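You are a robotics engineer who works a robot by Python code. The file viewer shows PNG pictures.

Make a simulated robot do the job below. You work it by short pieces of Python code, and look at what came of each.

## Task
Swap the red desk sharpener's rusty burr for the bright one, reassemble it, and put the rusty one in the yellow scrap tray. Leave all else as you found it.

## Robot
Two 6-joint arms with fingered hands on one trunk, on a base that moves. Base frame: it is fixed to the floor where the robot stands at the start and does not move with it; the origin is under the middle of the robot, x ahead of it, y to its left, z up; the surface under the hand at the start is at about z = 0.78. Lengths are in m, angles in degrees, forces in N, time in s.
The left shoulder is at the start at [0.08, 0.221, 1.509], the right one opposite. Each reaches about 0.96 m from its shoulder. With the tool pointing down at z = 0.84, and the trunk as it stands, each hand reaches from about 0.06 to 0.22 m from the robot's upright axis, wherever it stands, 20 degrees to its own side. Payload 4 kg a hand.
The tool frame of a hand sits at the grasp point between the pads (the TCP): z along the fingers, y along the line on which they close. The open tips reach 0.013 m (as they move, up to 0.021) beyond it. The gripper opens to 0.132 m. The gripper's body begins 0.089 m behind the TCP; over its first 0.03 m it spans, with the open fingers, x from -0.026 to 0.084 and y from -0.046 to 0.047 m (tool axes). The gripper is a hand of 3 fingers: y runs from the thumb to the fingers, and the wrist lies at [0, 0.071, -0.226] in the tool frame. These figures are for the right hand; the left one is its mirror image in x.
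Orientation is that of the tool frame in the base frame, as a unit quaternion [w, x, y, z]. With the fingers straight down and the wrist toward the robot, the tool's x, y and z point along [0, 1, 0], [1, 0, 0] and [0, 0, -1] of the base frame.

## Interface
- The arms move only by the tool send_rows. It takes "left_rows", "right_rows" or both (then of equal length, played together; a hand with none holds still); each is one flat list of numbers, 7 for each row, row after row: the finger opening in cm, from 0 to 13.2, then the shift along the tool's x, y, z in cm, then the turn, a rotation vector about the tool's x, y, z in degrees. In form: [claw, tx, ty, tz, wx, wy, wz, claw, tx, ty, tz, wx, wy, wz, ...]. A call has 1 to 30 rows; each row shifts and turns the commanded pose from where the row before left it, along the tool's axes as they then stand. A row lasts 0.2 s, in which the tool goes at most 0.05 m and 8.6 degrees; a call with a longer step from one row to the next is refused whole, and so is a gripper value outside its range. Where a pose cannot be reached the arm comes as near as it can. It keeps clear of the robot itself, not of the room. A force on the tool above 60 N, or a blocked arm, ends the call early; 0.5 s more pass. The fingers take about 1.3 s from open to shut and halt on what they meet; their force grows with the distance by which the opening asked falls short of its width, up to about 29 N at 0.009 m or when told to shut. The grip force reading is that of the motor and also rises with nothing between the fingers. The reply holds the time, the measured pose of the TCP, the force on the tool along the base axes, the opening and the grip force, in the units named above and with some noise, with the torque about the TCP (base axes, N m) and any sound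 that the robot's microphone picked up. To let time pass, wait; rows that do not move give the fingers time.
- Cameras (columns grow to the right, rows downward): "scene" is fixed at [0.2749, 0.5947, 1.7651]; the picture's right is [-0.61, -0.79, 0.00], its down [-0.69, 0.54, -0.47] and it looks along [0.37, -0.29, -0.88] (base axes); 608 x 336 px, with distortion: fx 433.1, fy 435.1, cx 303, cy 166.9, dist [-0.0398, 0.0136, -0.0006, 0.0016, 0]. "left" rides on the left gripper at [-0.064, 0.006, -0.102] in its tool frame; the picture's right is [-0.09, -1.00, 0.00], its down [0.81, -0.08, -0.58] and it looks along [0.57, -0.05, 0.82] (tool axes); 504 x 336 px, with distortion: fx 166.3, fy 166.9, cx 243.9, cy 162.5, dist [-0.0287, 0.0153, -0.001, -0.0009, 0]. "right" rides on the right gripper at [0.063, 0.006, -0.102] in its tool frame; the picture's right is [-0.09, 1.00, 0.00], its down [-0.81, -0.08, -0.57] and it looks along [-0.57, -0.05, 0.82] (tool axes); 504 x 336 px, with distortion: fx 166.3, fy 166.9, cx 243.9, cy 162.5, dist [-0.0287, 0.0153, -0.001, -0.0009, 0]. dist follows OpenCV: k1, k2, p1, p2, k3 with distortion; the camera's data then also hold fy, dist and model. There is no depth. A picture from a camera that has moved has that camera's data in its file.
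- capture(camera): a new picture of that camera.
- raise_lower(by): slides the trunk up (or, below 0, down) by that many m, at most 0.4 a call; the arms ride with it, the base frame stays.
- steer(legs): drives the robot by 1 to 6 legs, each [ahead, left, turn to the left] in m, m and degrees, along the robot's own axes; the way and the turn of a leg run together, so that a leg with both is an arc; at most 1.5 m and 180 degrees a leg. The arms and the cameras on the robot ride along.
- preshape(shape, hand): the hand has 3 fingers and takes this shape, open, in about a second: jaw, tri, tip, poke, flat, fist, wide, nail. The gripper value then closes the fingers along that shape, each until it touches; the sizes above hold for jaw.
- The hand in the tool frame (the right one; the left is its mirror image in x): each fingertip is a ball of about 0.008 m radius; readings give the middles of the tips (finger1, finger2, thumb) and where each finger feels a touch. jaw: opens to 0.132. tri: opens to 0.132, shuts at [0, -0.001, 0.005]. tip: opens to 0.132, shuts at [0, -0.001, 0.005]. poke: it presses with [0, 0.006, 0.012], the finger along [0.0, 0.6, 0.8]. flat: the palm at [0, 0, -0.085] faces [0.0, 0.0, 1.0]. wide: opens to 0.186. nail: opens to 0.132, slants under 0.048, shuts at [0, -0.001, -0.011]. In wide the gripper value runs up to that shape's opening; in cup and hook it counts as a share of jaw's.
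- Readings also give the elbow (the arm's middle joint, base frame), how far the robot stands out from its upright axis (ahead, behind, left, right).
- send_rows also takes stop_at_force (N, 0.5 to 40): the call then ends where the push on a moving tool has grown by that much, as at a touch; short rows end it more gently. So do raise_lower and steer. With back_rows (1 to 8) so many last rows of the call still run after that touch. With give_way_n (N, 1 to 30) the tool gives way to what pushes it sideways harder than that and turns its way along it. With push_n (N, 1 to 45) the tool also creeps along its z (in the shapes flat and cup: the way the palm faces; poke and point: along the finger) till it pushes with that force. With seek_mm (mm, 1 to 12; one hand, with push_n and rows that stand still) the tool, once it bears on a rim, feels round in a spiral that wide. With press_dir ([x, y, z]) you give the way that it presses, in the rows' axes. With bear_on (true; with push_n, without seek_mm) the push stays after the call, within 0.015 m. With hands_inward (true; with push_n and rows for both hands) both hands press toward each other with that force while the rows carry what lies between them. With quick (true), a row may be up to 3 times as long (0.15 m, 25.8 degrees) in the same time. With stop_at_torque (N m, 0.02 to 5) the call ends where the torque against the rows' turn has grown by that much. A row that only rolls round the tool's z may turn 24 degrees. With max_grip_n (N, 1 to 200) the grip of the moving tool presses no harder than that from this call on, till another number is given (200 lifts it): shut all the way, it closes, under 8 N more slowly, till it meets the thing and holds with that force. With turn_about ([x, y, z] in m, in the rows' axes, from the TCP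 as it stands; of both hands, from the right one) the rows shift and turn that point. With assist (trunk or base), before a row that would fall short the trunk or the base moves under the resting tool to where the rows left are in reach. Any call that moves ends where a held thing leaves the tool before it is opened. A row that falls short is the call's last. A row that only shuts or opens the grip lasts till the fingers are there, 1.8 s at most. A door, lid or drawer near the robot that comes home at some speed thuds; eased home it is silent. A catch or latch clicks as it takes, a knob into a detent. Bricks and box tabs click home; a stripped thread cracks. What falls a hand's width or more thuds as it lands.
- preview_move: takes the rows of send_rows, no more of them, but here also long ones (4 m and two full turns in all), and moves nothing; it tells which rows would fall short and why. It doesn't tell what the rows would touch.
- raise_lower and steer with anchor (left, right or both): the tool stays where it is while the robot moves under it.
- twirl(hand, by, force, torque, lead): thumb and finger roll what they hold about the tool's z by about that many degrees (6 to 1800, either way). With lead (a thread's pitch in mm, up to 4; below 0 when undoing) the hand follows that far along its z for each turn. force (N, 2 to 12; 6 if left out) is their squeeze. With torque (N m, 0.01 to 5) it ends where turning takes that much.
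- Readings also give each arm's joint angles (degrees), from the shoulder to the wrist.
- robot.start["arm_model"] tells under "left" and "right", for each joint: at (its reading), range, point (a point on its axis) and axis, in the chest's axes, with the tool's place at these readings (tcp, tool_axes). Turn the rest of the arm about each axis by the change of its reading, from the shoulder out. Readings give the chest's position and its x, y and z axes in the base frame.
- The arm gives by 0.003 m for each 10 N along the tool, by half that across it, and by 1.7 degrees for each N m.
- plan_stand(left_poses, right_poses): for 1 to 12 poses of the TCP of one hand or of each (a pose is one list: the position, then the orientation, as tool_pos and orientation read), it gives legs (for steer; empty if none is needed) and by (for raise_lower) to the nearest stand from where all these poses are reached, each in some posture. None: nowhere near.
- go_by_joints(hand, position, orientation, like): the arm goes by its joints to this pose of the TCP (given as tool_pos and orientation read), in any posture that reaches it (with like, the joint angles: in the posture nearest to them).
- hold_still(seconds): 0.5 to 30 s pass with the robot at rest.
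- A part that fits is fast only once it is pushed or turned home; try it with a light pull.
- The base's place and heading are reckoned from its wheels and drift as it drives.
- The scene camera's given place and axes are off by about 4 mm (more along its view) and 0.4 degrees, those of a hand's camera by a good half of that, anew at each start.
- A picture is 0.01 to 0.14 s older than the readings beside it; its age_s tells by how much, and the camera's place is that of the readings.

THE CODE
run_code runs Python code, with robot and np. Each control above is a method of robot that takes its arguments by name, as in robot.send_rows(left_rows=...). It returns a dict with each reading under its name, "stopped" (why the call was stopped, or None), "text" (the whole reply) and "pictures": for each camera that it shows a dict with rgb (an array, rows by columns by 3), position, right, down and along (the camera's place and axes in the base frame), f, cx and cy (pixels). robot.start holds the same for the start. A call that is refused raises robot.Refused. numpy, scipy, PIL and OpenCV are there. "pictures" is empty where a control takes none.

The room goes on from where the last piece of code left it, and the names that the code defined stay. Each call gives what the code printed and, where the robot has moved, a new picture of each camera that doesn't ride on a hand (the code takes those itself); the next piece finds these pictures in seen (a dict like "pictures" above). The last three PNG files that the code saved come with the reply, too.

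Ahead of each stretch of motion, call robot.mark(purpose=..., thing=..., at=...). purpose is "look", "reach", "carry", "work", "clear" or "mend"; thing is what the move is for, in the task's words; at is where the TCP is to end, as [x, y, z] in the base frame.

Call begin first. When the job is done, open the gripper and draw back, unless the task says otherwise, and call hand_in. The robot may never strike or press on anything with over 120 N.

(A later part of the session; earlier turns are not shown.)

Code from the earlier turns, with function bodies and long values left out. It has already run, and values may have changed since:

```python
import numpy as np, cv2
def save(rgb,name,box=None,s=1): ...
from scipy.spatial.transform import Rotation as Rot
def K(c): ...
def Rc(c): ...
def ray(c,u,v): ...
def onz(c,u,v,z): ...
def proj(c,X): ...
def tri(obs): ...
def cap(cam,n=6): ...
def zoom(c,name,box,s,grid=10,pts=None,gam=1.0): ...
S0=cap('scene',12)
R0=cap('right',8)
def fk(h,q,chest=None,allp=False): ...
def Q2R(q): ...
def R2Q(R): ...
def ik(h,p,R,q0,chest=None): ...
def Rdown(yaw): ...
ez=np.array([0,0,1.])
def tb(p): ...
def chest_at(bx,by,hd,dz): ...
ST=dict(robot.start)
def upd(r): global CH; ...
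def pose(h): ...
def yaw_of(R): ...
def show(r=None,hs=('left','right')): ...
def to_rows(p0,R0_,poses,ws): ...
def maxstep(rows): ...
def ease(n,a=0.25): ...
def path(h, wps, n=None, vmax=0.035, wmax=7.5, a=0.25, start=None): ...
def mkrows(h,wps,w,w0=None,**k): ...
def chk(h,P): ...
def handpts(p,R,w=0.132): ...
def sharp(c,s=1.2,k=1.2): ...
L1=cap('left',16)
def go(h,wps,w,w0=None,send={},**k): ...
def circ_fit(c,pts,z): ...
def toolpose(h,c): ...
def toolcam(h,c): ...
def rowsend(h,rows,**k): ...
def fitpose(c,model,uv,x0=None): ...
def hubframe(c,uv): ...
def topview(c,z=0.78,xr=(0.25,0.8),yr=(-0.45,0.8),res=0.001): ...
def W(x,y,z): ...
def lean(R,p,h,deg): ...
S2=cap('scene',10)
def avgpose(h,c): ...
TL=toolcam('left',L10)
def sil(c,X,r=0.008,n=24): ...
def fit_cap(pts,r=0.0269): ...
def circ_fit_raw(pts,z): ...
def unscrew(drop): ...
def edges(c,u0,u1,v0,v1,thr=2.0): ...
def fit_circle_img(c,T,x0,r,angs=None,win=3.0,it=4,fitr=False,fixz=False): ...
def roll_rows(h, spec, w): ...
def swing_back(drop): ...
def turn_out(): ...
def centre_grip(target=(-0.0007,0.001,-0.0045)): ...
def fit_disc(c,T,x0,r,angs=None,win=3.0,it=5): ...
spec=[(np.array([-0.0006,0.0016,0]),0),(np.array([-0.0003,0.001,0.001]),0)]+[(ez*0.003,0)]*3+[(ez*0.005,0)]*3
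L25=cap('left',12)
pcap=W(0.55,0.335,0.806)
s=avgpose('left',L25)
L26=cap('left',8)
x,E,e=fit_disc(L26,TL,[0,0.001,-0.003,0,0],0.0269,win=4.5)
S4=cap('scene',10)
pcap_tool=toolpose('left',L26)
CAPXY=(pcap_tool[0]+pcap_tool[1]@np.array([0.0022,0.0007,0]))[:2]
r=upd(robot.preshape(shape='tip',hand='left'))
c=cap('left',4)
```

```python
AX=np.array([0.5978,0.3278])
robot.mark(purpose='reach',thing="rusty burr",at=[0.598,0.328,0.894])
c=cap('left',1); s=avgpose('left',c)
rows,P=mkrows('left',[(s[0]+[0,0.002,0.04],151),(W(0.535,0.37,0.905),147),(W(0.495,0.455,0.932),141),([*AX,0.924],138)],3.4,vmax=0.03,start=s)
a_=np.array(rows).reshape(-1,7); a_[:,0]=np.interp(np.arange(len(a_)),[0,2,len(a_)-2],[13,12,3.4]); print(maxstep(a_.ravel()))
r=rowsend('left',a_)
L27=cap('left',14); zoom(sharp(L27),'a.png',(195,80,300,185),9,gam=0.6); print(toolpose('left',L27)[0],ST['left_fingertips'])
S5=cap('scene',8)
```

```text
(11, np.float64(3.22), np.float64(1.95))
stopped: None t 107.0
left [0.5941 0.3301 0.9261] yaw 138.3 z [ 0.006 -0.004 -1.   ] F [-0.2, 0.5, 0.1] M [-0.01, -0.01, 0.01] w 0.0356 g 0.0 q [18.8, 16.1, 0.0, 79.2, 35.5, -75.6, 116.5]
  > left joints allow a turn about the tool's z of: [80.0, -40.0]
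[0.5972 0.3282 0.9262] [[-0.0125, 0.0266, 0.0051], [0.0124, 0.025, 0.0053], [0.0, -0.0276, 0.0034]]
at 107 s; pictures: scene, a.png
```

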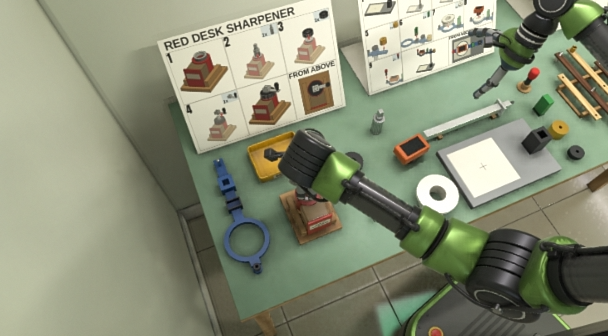

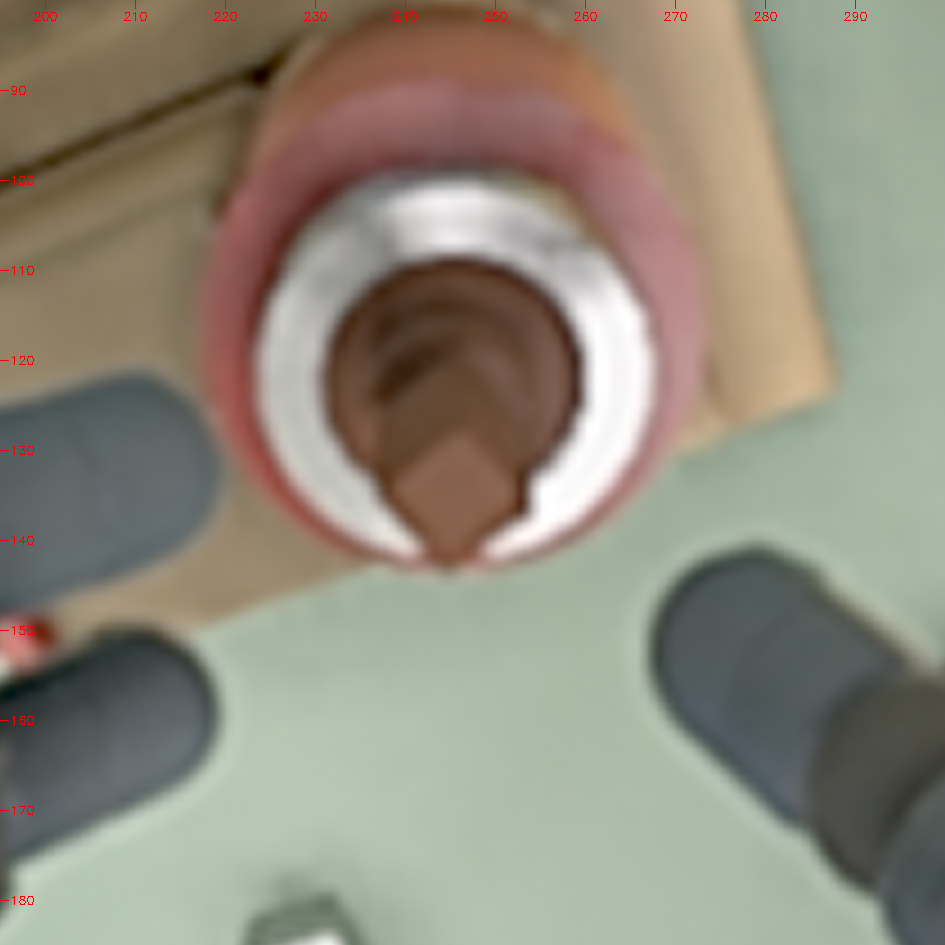

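```python
zt=toolpose('left',L27)[0][2]
s27=[(245.5,127.2),(253.9,135.8),(244.6,143.8),(236.6,135)]
for z in [0.025,0.027,0.029]:
    X=np.array([onz(TL,*b,z) for b in s27]); print(z,X.mean(0),[float(np.linalg.norm(X[i]-X[(i+1)%4]).round(4)) for i in range(4)],np.degrees(np.arctan2(*(X[1]+X[2]-X[0]-X[3])[[1,0]])).round(1))
pts=[]
angs=np.r_[40:321:6]
for z in [0.052,0.055,0.058,0.061]:
    for nm,r0 in [('inner',0.0143),('outer',0.0225)]:
        x,E,e=fit_circle_img(L27,TL,[(z-0.056)*0.4-0.0005,-0.001,z],r0,angs=angs if nm=='inner' else np.r_[20:130:6,230:340:6],fitr=True,fixz=True,win=2.5); print(nm,x,round(e,2),round(zt-z,4))
        if z==0.055: pts+=list(E)
x,E,e=fit_circle_img(L27,TL,[0,-0.001,0.067],0.030,angs=np.r_[20:341:6],fitr=True,fixz=True,win=2.5); print('body',x,e); pts+=list(E)
zoom(L27,'a.png',(195,80,300,185),9,gam=0.8,pts=pts+s27)
```

```text
0.025 [-0.0027 -0.0006  0.025 ] [0.0104, 0.0109, 0.0107, 0.0101] -46.1
0.027 [-0.0017 -0.0007  0.027 ] [0.0106, 0.011, 0.0108, 0.0103] -46.1
0.029 [-0.0008 -0.0008  0.029 ] [0.0108, 0.0112, 0.011, 0.0105] -46.1
inner [-0.003  -0.0009  0.052   0.0144] 0.09 0.8742
outer [-0.003  -0.001   0.052   0.0211] 0.09 0.8742
inner [-0.0018 -0.0011  0.055   0.0147] 0.1 0.8712
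outer [-0.0018 -0.0011  0.055   0.0215] 0.09 0.8712
inner [-0.0006 -0.0012  0.058   0.015 ] 0.1 0.8682
outer [-0.0006 -0.0012  0.058   0.0219] 0.09 0.8682
inner [ 0.0006 -0.0013  0.061   0.0153] 0.09 0.8652
outer [ 0.0006 -0.0014  0.061   0.0223] 0.09 0.8652
body [-0.0016 -0.0009  0.067   0.0295] 0.11089609004230432
at 107 s; pictures: a.png
```

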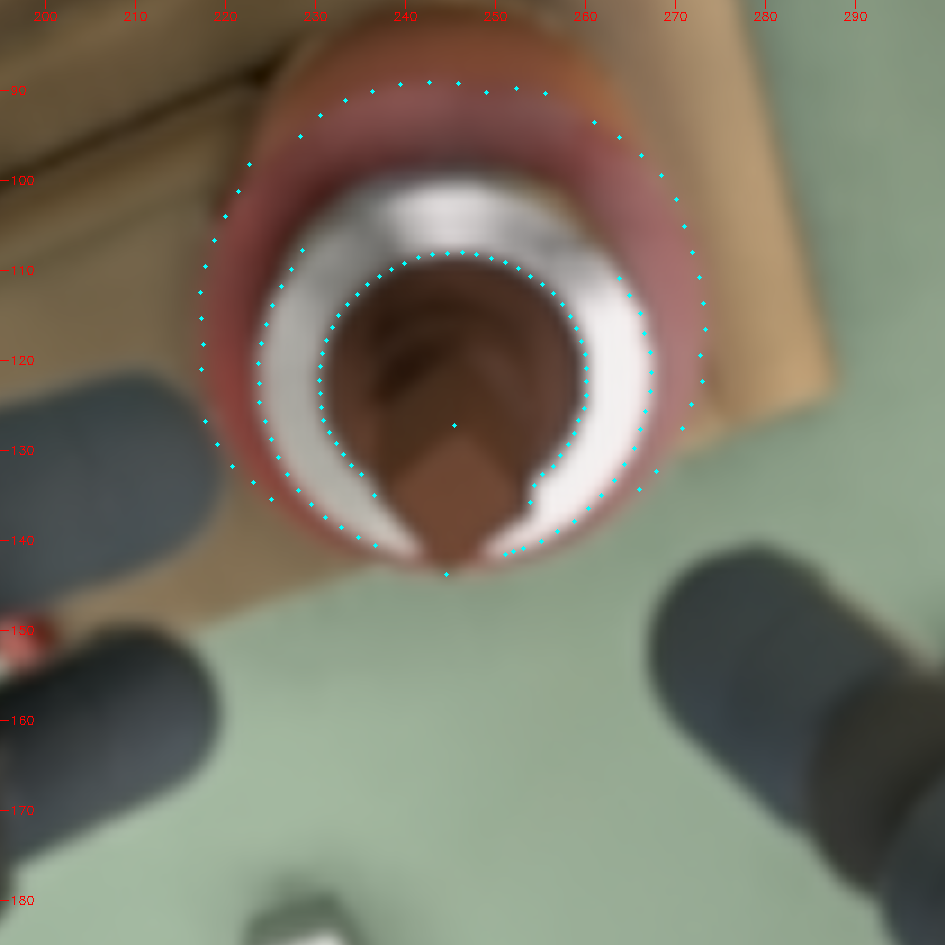

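```python
r=rowsend('left',[[3.2,-0.04,-0.15,0.6,0,0,0],[3.0,-0.06,-0.25,1.1,0,0,0],[2.8,-0.03,-0.1,1.0,0,0,0],[2.6,0,0,0.55,0,0,0],[2.4,0,0,0,0,0,0],[0,0,0,0,0,0,0],[0,0,0,0,0,0,0],[0,0,0,0,0,0,0]],max_grip_n=10)
L28=cap('left',14); zoom(sharp(L28),'a.png',(195,90,300,195),9,gam=0.6); print(toolpose('left',L28)[0],ST['left_fingertips'])
```

```text
stopped: None t 110.3
left [0.6021 0.3266 0.8939] yaw 138.3 z [ 0.003 -0.003 -1.   ] F [-0.2, 0.4, 0.4] M [0.01, 0.04, -0.04] w 0.0039 g 7.1 q [18.2, 17.5, 0.0, 71.9, 36.3, -70.5, 113.4]
  > left_mean force: [-0.29, 0.15, 0.06]
  > left_touch: [[-0.0046, 0.0021, 0.0039], [0.0072, 0.0115, 0.0117], [0.0036, -0.0039, 0.0038]]
  > right_mean force: [0.14, 0.09, -0.02]
  > left joints allow a turn about the tool's z of: [300.0, -40.0]
[0.6016 0.3261 0.8929] [[-0.0114, 0.005, 0.0038], [0.0121, 0.0135, 0.0056], [0.0001, -0.0089, 0.0037]]
at 110 s; pictures: scene, a.png
```

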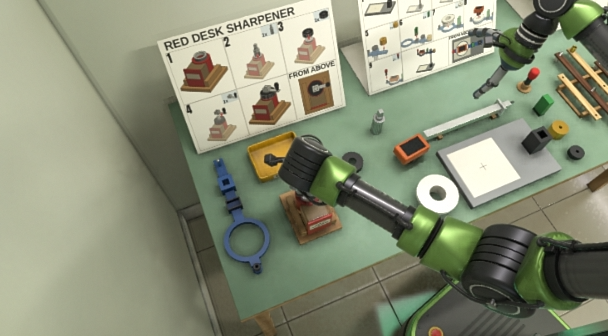

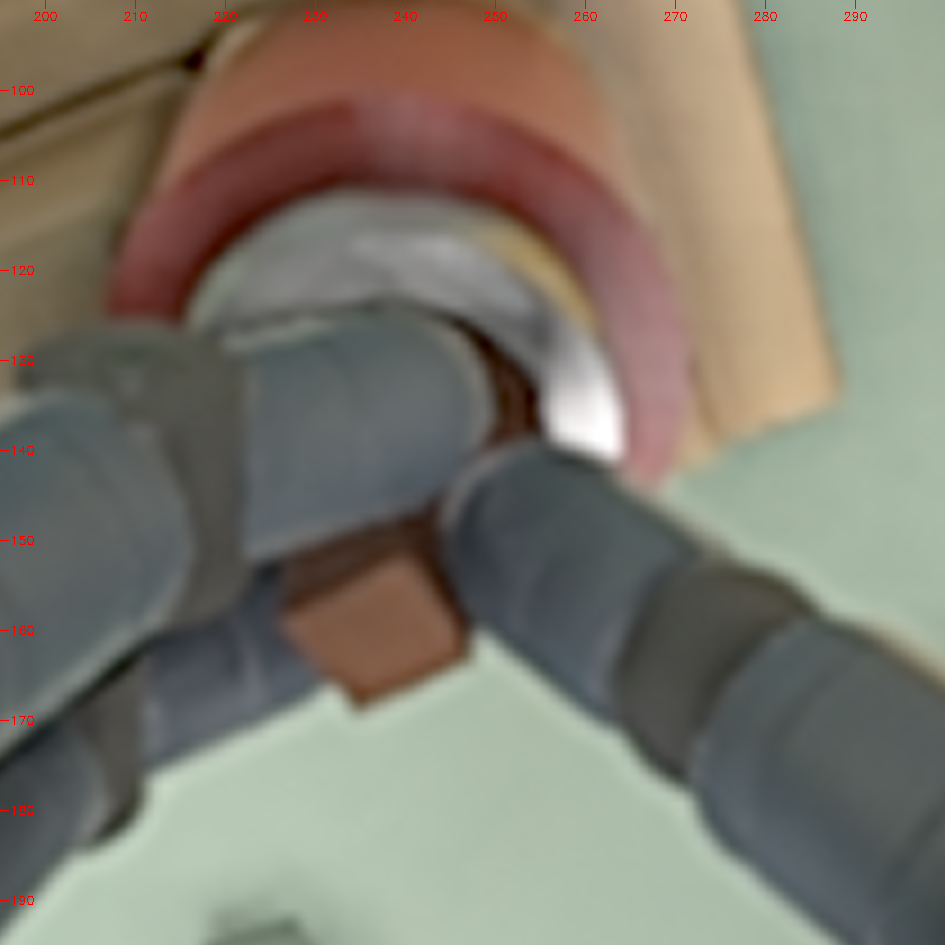

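```python
robot.mark(purpose='work',thing="rusty burr",at=[0.602,0.326,0.965])
r=rowsend('left',[[0,0,0,-0.15,0,0,0]]*2+[[0,0,0,-0.3,0,0,0]]*3+[[0,0,0,0,0,0,0]]*2,stop_at_force=8,max_grip_n=12)
L29=cap('left',14); zoom(sharp(L29),'a.png',(195,90,300,195),9,gam=0.6); print(toolpose('left',L29)[0],ST['left_fingertips'])
```

```text
stopped: None t 112.1
left [0.6009 0.3287 0.9023] yaw 138.3 z [ 0.003 -0.003 -1.   ] F [1.0, 0.1, -2.7] M [0.01, 0.06, 0.0] w 0.0025 g 11.5 q [18.3, 17.2, 0.0, 74.0, 35.9, -72.0, 114.5]
  > left_mean force: [0.58, 1.02, -2.02]
  > left_touch: [[-0.0048, 0.0014, 0.004], [0.0068, 0.0123, 0.0131], [0.0029, -0.0019, 0.0033]]
  > right_mean force: [-0.13, -0.14, -0.07]
  > left joints allow a turn about the tool's z of: [300.0, -40.0]
[0.6028 0.3277 0.9036] [[-0.0118, 0.0024, 0.0032], [0.0121, 0.0135, 0.0056], [0.0001, -0.0078, 0.003]]
at 112 s; pictures: scene, a.png
```

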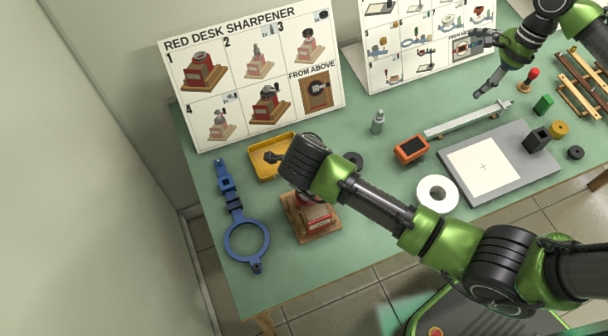

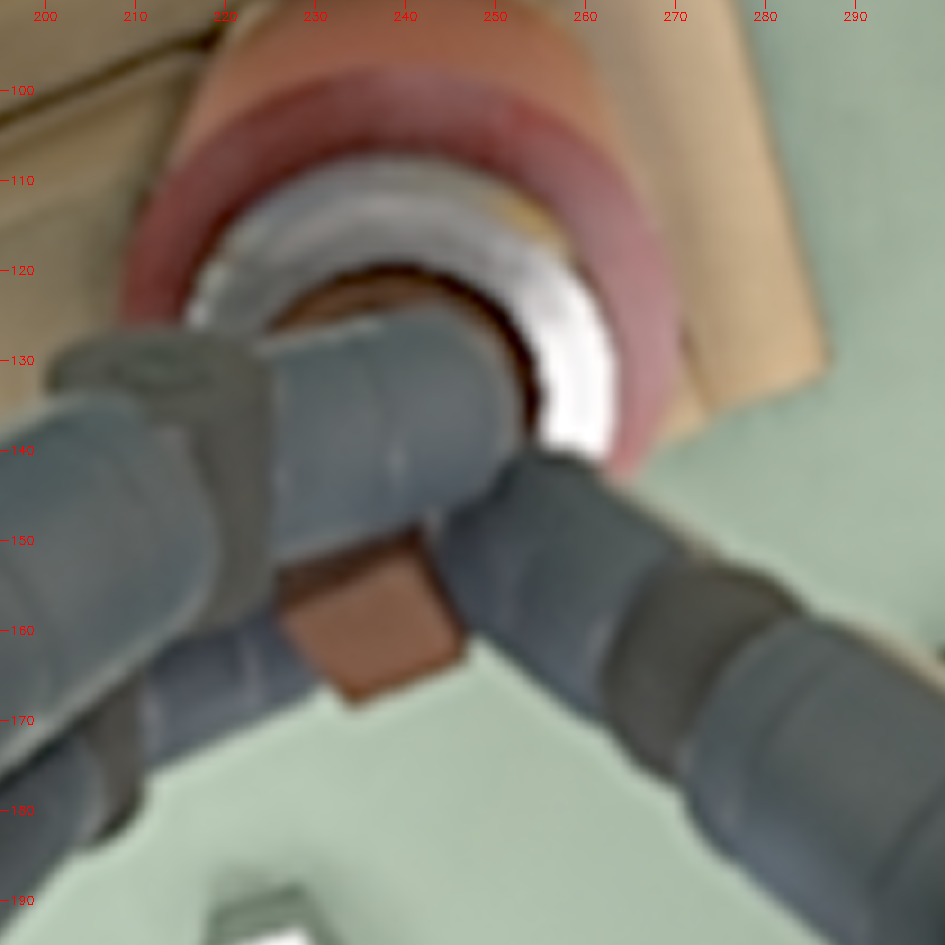

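```python
r=rowsend('left',[[0,0,0,-0.4,0,0,0],[0,0,0,-0.7,0,0,0]]+[[0,0,0,-0.9,0,0,0]]*5+[[0,0,0,-0.7,0,0,0],[0,0,0,-0.4,0,0,0],[0,0,0,0,0,0,0],[0,0,0,0,0,0,0]])
L30=cap('left',14); zoom(sharp(L30),'a.png',(195,70,300,195),8,gam=0.6); print(toolpose('left',L30)[0],ST['left_fingertips'])
zoom(L30,'b.png',(0,0,504,336),2,grid=20)
S6=cap('scene',8); zoom(S6,'c.png',(240,120,350,250),7)
```

```text
stopped: None t 114.5
left [0.6019 0.327  0.9721] yaw 138.3 z [ 0.005 -0.002 -1.   ] F [-0.1, -0.5, -1.0] M [0.01, -0.05, -0.01] w 0.0014 g 11.7 q [18.3, 17.2, 0.0, 85.3, 34.4, -81.2, 121.2]
  > left_mean force: [-0.01, 0.25, -0.82]
  > left_touch: [[-0.0054, 0.0005, 0.0041], [0.0079, 0.009, 0.0059], [0.0032, -0.002, 0.004]]
  > right_mean force: [0.15, -0.27, 0.74]
  > left joints allow a turn about the tool's z of: [60.0, -40.0]
[0.6024 0.325  0.9708] [[-0.0121, 0.0034, 0.0042], [0.0117, 0.0135, 0.0057], [-0.0006, -0.0071, 0.0033]]
at 114 s; pictures: scene, a.png, b.png, c.png
```

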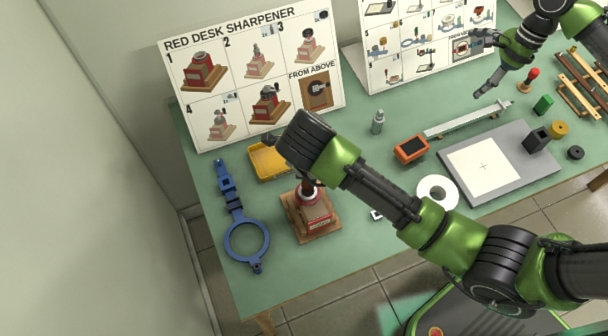

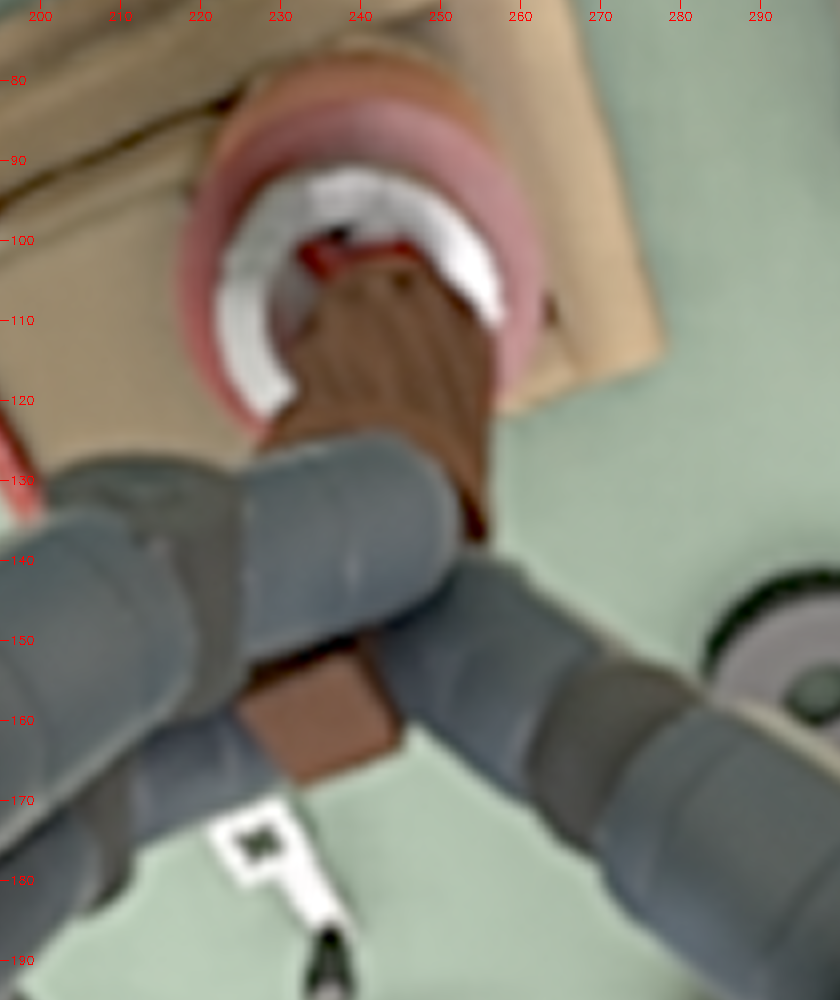

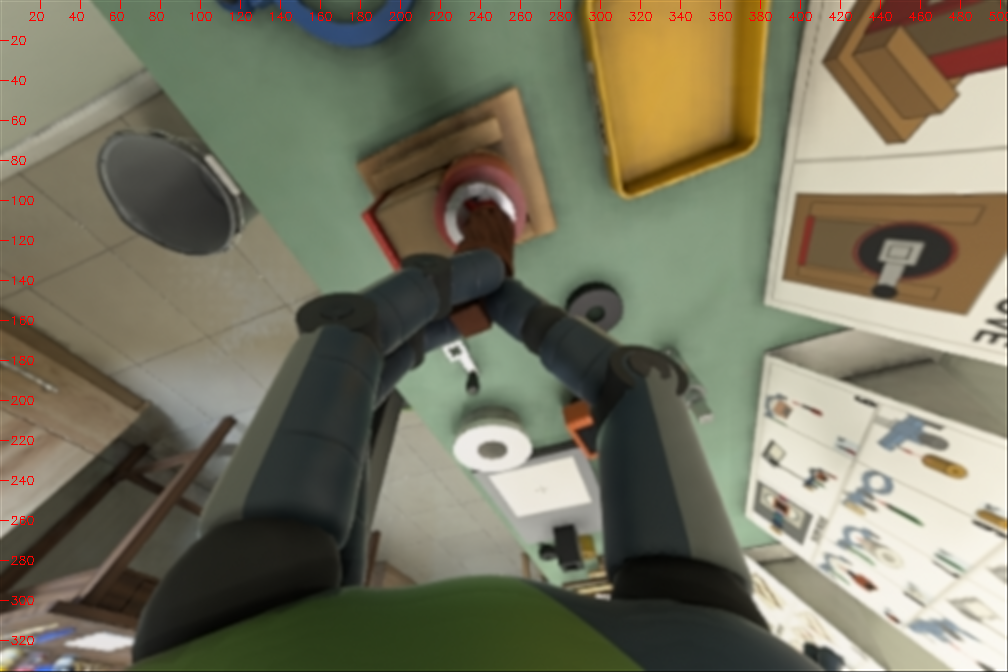

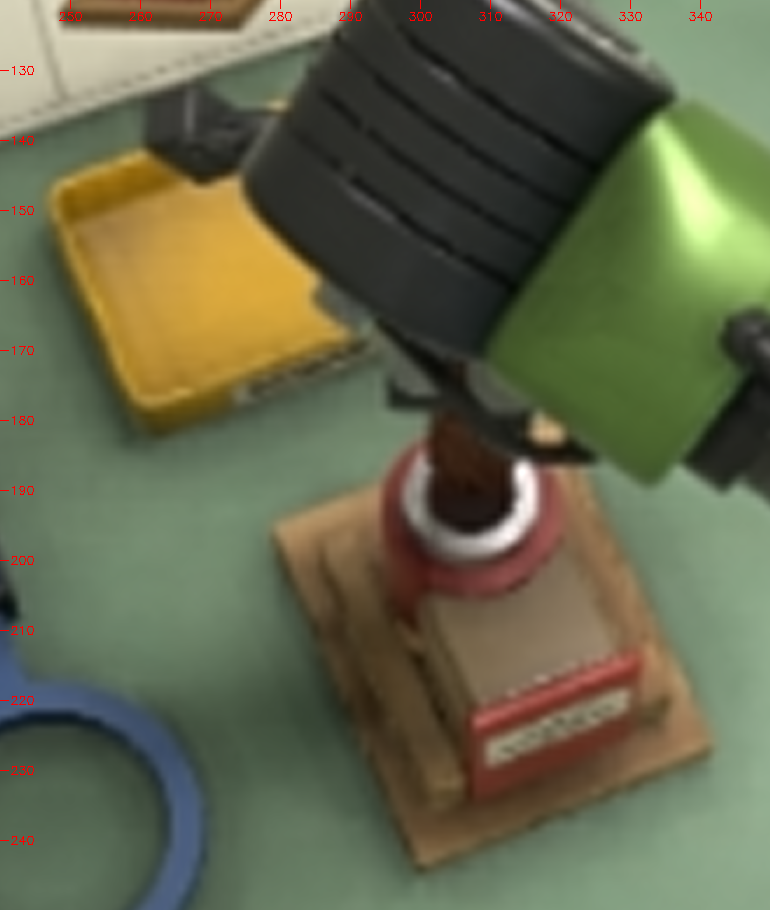

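```python
for u,v in [(304,84),(363,89),(336,155),(288,149)]: print('rim L1',tb(onz(L1,u,v,0.805)))
for u,v in [(247.6,148),(293,131),(307.5,159),(261,179.5)]: print('rim S',tb(onz(S0,u,v,0.805)))
print(tb(tri([(L1,363,89),(S0,247.6,148)])[0]),tb(tri([(L1,336,155),(S0,293,131),(L30,378,73)])[0]))
top=np.mean([onz(TL,*b,-0.005) for b in [(238.5,151),(245.5,162.5),(232.7,168),(224.3,158)]],0); print('top',top)
print(circ_fit(TL,[(233.5,108),(237,104),(244,102),(251,105),(256,111)],0.081))
zoom(L30,'a.png',(215,85,275,175),11,gam=0.6)
```

```text
rim L1 [0.5795 0.5647 0.805 ]
rim L1 [0.6765 0.5681 0.805 ]
rim L1 [0.6858 0.4433 0.805 ]
rim L1 [0.5845 0.4466 0.805 ]
rim S [0.6849 0.5668 0.805 ]
rim S [0.6895 0.4392 0.805 ]
rim S [0.5972 0.4355 0.805 ]
rim S [0.5865 0.5645 0.805 ]
[0.7364 0.5585 0.7195] [0.6942 0.4368 0.793 ]
top [ 0.0022  0.0061 -0.005 ]
(array([-0.0008,  0.0003]), np.float64(0.0139), np.float64(0.0005))
at 114 s; pictures: a.png
```

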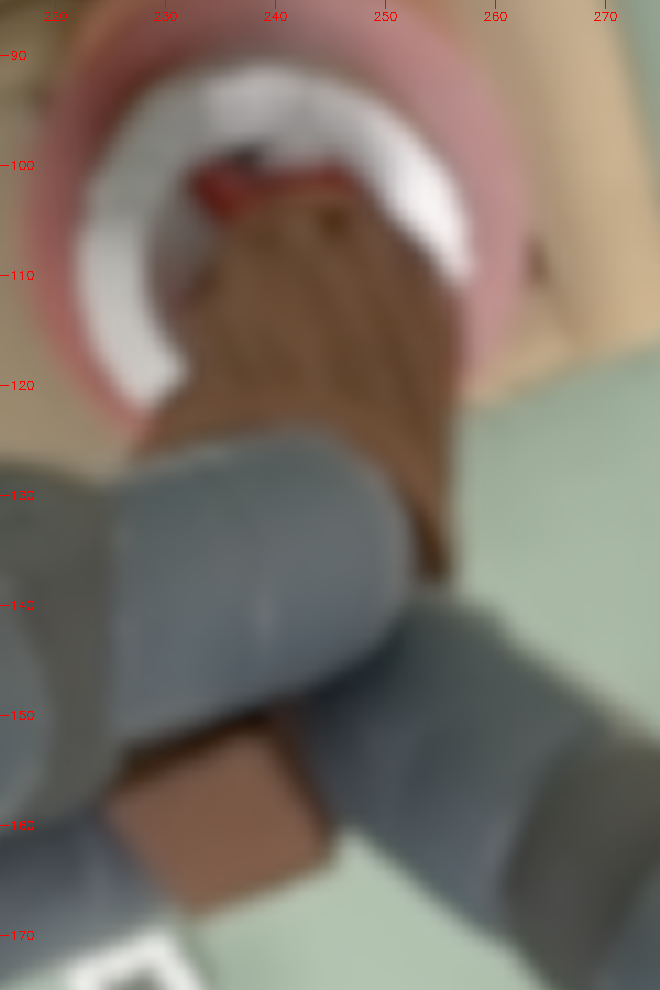

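```python
def align(yaw,axis):
    # tool orientation with given yaw such that 'axis' (tool frame) points straight down
    axis=np.array(axis,float); axis/=np.linalg.norm(axis)
    rv=np.cross(axis,[0,0,1.]); n=np.linalg.norm(rv)
    return Rdown(yaw)@Rot.from_rotvec(rv/max(n,1e-9)*np.arcsin(n)).as_matrix()
bot=np.array([-0.0006,0.0,0.081]); Rt=align(160,[-0.03,-0.06,1])
pt=W(0.626,0.497,0.795)-Rt@bot; print(pt)
s=avgpose('left',L30)
rows,P=mkrows('left',[(W(0.54,0.48,0.975),align(146,[-0.01,-0.02,1])),(pt+[-0.008,0.002,0.06],align(157,[-0.025,-0.05,1])),(pt,Rt)],0,vmax=0.025,start=s)
chk('left',P[::2]+P[-1:]); print(maxstep(rows))
pv=robot.preview_move(left_rows=rows+[0,0,0,0.8,0,0,0,0,0,0,0.8,0,0,0])['text']; print(pv)
if 'fall short' not in pv:
    robot.mark(purpose='carry',thing="rusty burr to the yellow scrap tray",at=[float(pt[0]),float(pt[1]),0.864])
    r=upd(robot.send_rows(left_rows=rows)); show(r,('left',))
    L31=cap('left',8); zoom(L31,'a.png',(165,50,335,200),6,gam=0.7)
```

```text
[0.7439 0.3053 0.8758]
[0.607 0.324 0.972] 139 [ 0. -0. -1.] [ 18.  18.   0.  83.  34. -80. 122.] 0.0 wrist y' 0.509
[0.641 0.314 0.975] 144 [-0.02  0.   -1.  ] [ 15.  23.   0.  77.  31. -75. 128.] 0.0 wrist y' 0.503
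[0.694 0.31  0.966] 151 [-0.04  0.   -1.  ] [ 13.  32.   0.  62.  28. -66. 133.] 0.0 wrist y' 0.507
[0.735 0.307 0.939] 156 [-0.05 -0.   -1.  ] [ 11.  43.   0.  38.  27. -53. 135.] 0.0 wrist y' 0.511
[0.743 0.306 0.897] 159 [-0.06 -0.01 -1.  ] [ 10.  52.   0.  12.  34. -36. 127.] 0.69 wrist y' 0.505
[0.744 0.305 0.876] 160 [-0.07 -0.01 -1.  ] [ 10.  51.   0.  12.  35. -33. 125.] 1.64 wrist y' 0.498
[0.744 0.305 0.876] 160 [-0.07 -0.01 -1.  ] [ 10.  51.   0.  12.  35. -33. 125.] 1.64 wrist y' 0.498
(11, np.float64(2.89), np.float64(3.48))
left hand would fall short: row 9, 10, 12, 13 (row 9: the arm is stretched; short by 0.011 m and 0.0 degrees; the last pose is in reach with the trunk moved by -0.05 m; with assist the robot looks for a place from which the rows are in reach)
left fingertips at the last pose, as now bent (base frame): [[0.743, 0.318, 0.855], [0.725, 0.299, 0.855], [0.748, 0.304, 0.856]]
at 114 s; pictures: scene
```

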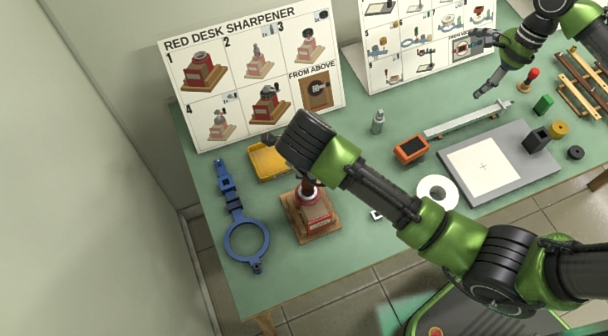

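```python
rows,P=mkrows('left',[(W(0.55,0.482,0.975),align(147,[-0.01,-0.02,1])),(pt+[0,0,0.07],Rt)],0,vmax=0.025,start=s)
pv=robot.preview_move(left_rows=rows)['text']; print(pv,maxstep(rows))
assert 'fall short' not in pv
robot.mark(purpose='carry',thing="rusty burr to the yellow scrap tray",at=[float(pt[0]),float(pt[1]),0.864])
r=upd(robot.send_rows(left_rows=rows)); show(r,('left',))
L31=cap('left',8); zoom(L31,'a.png',(165,50,335,200),6,gam=0.7)
p,R=toolpose('left',L31); print(tb(p+R@bot))
```

```text
every row is in reach
left fingertips at the last pose, as now bent (base frame): [[0.744, 0.318, 0.941], [0.727, 0.299, 0.941], [0.75, 0.303, 0.942]] (8, np.float64(2.53), np.float64(3.75))
stopped: None t 116.6
left [0.7447 0.3071 0.9434] yaw 159.6 z [-0.074 -0.003 -0.997] F [0.2, -0.5, -1.5] M [0.0, 0.03, 0.03] w 0.0013 g 12.3 q [10.3, 44.2, 0.0, 36.9, 23.9, -51.8, 140.0]
  > left_touch: [[-0.0052, 0.0003, 0.0036], [0.0091, 0.0086, 0.0051], [0.0024, -0.0024, 0.0038]]
  > left joints allow a turn about the tool's z of: [20.0, -20.0]
[0.6255 0.4976 0.8634]
at 117 s; pictures: scene, a.png
```

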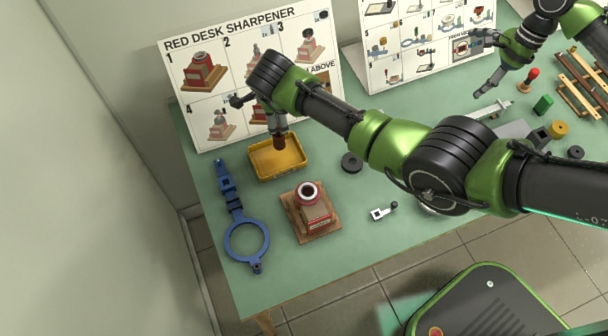

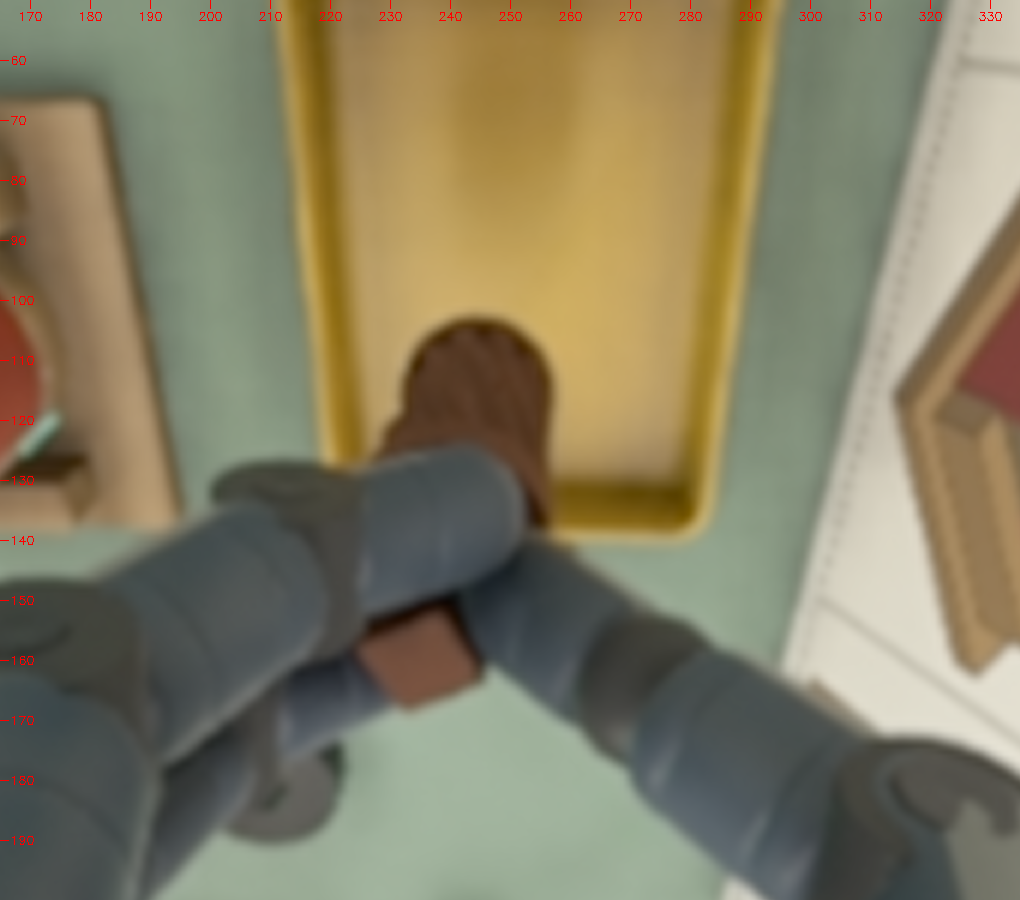

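```python
r=upd(robot.raise_lower(by=-0.07)); show(r)
spec=[(-ez*0.002,0)]*8
r=rowsend('left',roll_rows('left',spec,0),stop_at_force=2.5)
L32=cap('left',8); zoom(L32,'a.png',(165,50,335,200),6,gam=0.7)
p,R=toolpose('left',L32); print(tb(p+R@bot))
S7=cap('scene',8); zoom(S7,'b.png',(240,115,320,190),10)
```

```text
stopped: None t 118.0
left [0.7446 0.3072 0.8729] yaw 159.7 z [-0.069 -0.002 -0.998] F [0.3, -0.5, -0.3] M [0.0, -0.01, -0.01] w 0.0015 g 12.3 q [10.3, 44.3, 0.0, 36.6, 24.0, -51.6, 139.8]
right [ 0.5786 -0.1729  0.8959] yaw -37.8 z [ 0.52   0.009 -0.854] F [0.6, 0.1, -0.3] M [-0.03, -0.03, -0.01] w 0.1316 g 0.1 q [-0.8, 7.6, 0.0, 96.6, 22.2, -106.2, 34.2]
  > left_touch: [[-0.0052, 0.0014, 0.0041], [0.0088, 0.0069, 0.0046], [0.0027, -0.0021, 0.0039]]
stopped: stopped in row 4 (left hand): the force on the tool changed by as much as was asked; the commanded pose now lies on the row's line, as far along as the tool got t 119.4
left [0.7437 0.3083 0.8696] yaw 159.6 z [-0.074 -0.003 -0.997] F [-1.0, 0.5, -0.3] M [0.01, -0.01, 0.02] w 0.0024 g 12.0 q [10.3, 44.8, 0.0, 34.8, 24.4, -50.5, 139.2]
  > left_touch: [[-0.0042, 0.0011, 0.0041], [0.0094, 0.0079, 0.0051], [0.0036, -0.0033, 0.0038]]
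  > left joints allow a turn about the tool's z of: [10.0, -20.0]
  > stopped in row 4 (left hand): the force on the tool changed by as much as was asked; the commanded pose now lies on the row's line, as far along as the tool got
[0.6261 0.4972 0.7893]
at 119 s; pictures: scene, a.png, b.png
```

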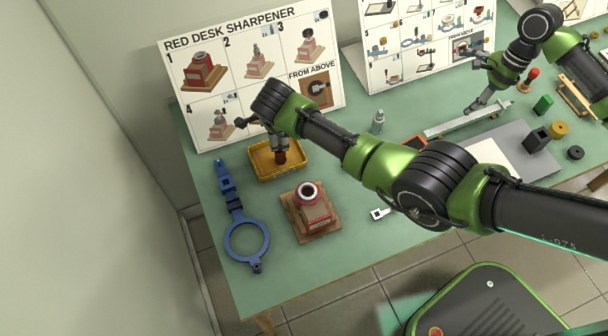

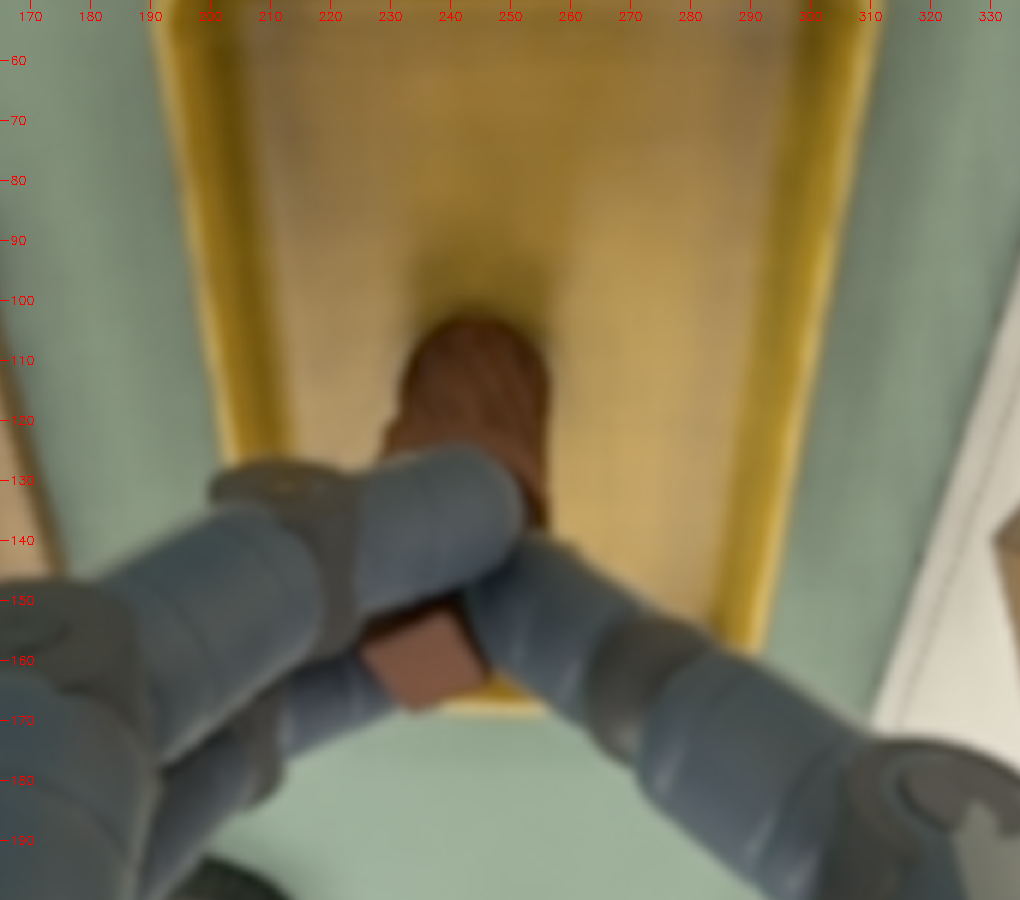

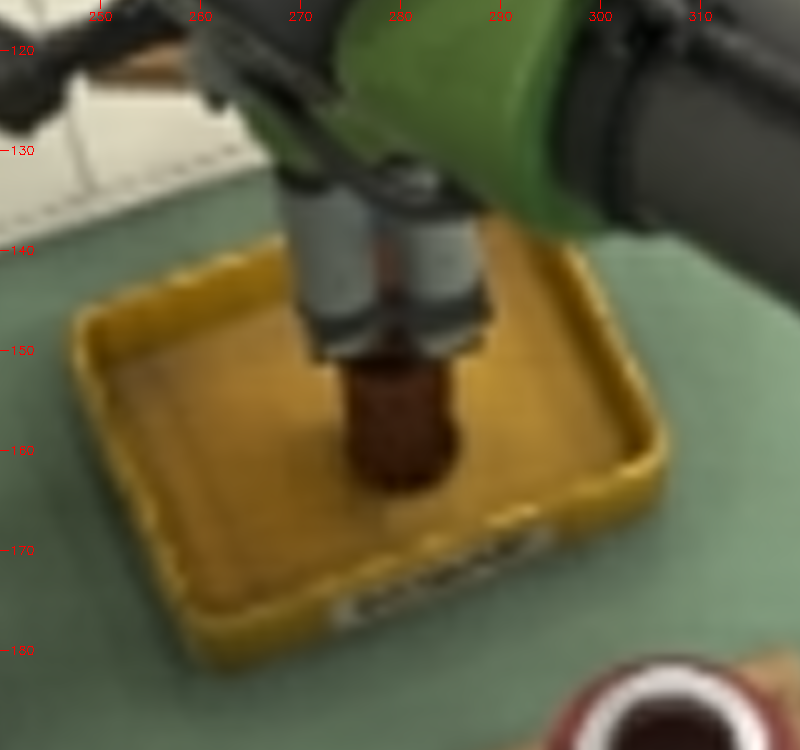

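```python
robot.mark(purpose='clear',thing="rusty burr",at=[0.744,0.307,0.91])
rows=[[0.7,0,0,0,0,0,0],[1.3,0,0,0,0,0,0],[2.2,0,0,0,0,0,0],[3.2,0,0,0,0,0,0]]+roll_rows('left',[(ez*0.008,0),(ez*0.016,0),(ez*0.016,0)],3.6)
r=rowsend('left',rows)
L33=cap('left',8); zoom(L33,'a.png',(165,50,335,200),6,gam=0.7)
S8=cap('scene',8); zoom(S8,'b.png',(240,115,320,190),10)
```

```text
stopped: None t 122.5
left [0.7442 0.3072 0.9103] yaw 159.7 z [-0.07  -0.    -0.998] F [0.4, 0.4, -0.1] M [0.0, 0.0, -0.03] w 0.037 g 0.0 q [10.4, 41.9, 0.0, 47.2, 21.8, -59.2, 143.6]
  > left joints allow a turn about the tool's z of: [30.0, -20.0]
at 122 s; pictures: scene, a.png, b.png
```

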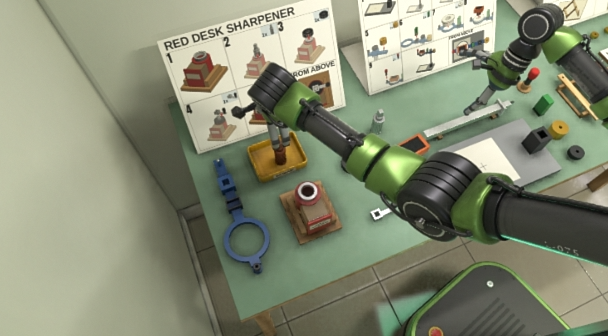

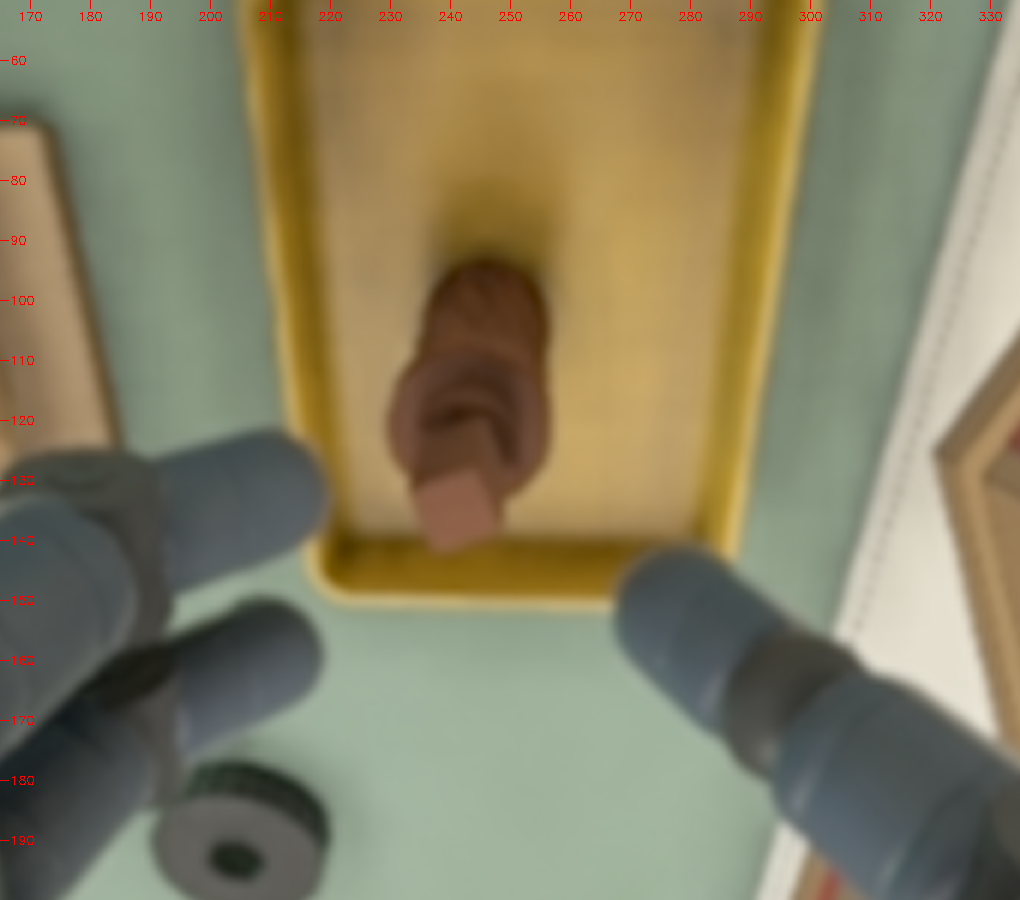

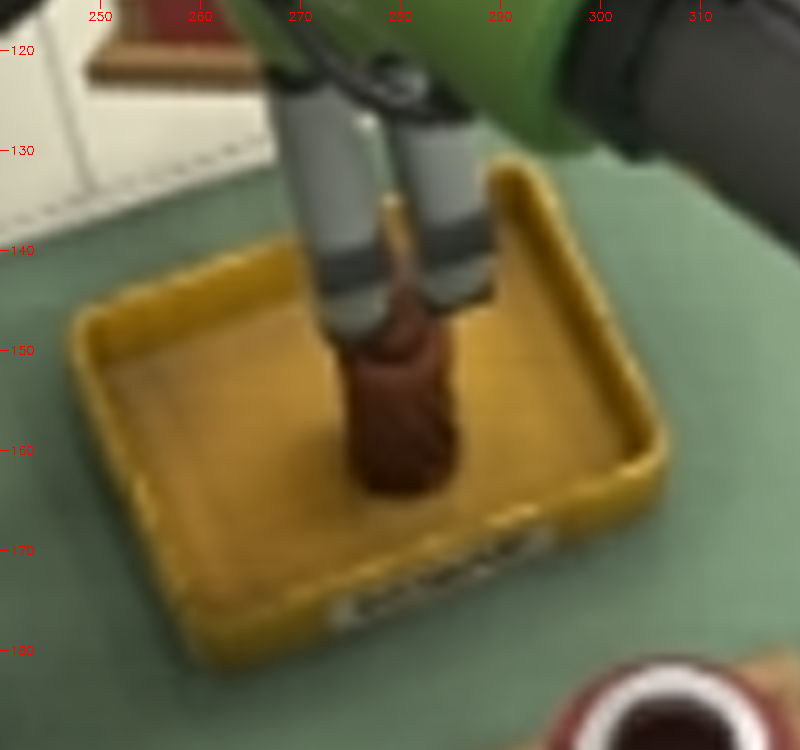

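```python
def sq(T,uv,z):
    X=np.array([onz(T,*b,z) for b in uv]); d=[X[(i+1)%4]-X[i] for i in range(4)]
    ang=np.degrees(np.angle(np.sum([np.exp(4j*np.arctan2(v[0],v[1])) for v in d]))/4)
    return X.mean(0),round(float(np.mean([np.linalg.norm(v) for v in d])),5),round(float(ang),1)
print('theta rusty',sq(TL,[(238.5,151),(245.5,162.5),(232.7,168),(224.3,158)],-0.005),sq(TL,[(240,151.5),(247.5,163),(235,169),(226,158.5)],-0.005))
print(tri([(S2,380.6,110.4),(L1,284.3,240.2)]),tri([(R0,320.8,144.9),(L30,351.5,208.5)]))
BB=np.array([0.6592,0.0465]); Rb=Rdown(132.5)
pg=np.r_[BB,0.895]-Rb@np.array([0.001,0.003,0])
robot.mark(purpose='reach',thing="bright burr",at=[float(pg[0]),float(pg[1]),0.862])
s=avgpose('left',L33)
rows,P=mkrows('left',[(W(0.612,0.40,0.93),Rdown(150)),(W(0.616,0.26,0.915),Rdown(135)),(pg,Rb)],3.4,vmax=0.035,start=s)
chk('left',P[::2]+P[-1:])
pv=robot.preview_move(left_rows=rows+[3,0,0,3.5,0,0,0])['text']; print(pv,maxstep(rows))
assert 'fall short' not in pv
r=upd(robot.send_rows(left_rows=rows)); show(r,('left',))
L34=cap('left',16); zoom(sharp(L34),'a.png',(205,80,285,160),12,gam=0.8); print(toolpose('left',L34)[0],ST['left_fingertips'])
```

```text
theta rusty (array([ 0.0022,  0.0061, -0.005 ]), 0.01076, 34.4) (array([ 0.0027,  0.0047, -0.005 ]), 0.01097, 35.9)
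(array([0.6613, 0.0436, 0.866 ]), [array([0.4, 1. ]), array([1.1, 0.6])]) (array([0.6581, 0.0459, 0.8645]), [array([-1.4, -0.7]), array([1.2, 0.3])])
[0.74  0.302 0.912] 159 [-0.07 -0.   -1.  ] [ 10.  42.   0.  48.  22. -59. 143.] 0.0 wrist y' 0.504
[0.716 0.258 0.925] 154 [-0.03  0.   -1.  ] [  7.  34.   0.  63.  22. -65. 144.] 0.0 wrist y' 0.459
[0.692 0.195 0.93 ] 148 [ 0.  0. -1.] [  2.  28.   0.  73.  23. -68. 144.] 0.0 wrist y' 0.398
[0.672 0.128 0.924] 140 [ 0.  0. -1.] [ -5.  26.   0.  76.  23. -69. 143.] 0.0 wrist y' 0.336
[0.663 0.066 0.909] 134 [ 0.  0. -1.] [-11.  26.   0.  73.  24. -66. 142.] 0.0 wrist y' 0.282
[0.662 0.045 0.895] 132 [ 0.  0. -1.] [-13.  27.   0.  69.  24. -63. 141.] 0.0 wrist y' 0.263
[0.662 0.045 0.895] 132 [ 0.  0. -1.] [-13.  27.   0.  69.  24. -63. 141.] 0.0 wrist y' 0.263
every row is in reach
left fingertips at the last pose, as now bent (base frame): [[0.654, 0.072, 0.855], [0.636, 0.056, 0.855], [0.681, 0.025, 0.856]] (11, np.float64(3.54), np.float64(3.67))
stopped: None t 125.8
left [0.6621 0.0456 0.895 ] yaw 132.3 z [ 0.001 -0.002 -1.   ] F [1.3, -0.2, 0.1] M [0.0, 0.02, -0.02] w 0.035 g 0.1 q [-13.0, 26.4, 0.0, 70.0, 24.0, -63.8, 141.0]
  > left joints allow a turn about the tool's z of: [90.0, -20.0]
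[0.6615 0.0448 0.894 ] [[-0.0113, 0.025, 0.0049], [0.0127, 0.0246, 0.005], [0.0, -0.0259, 0.0029]]
at 126 s; pictures: scene, a.png
```

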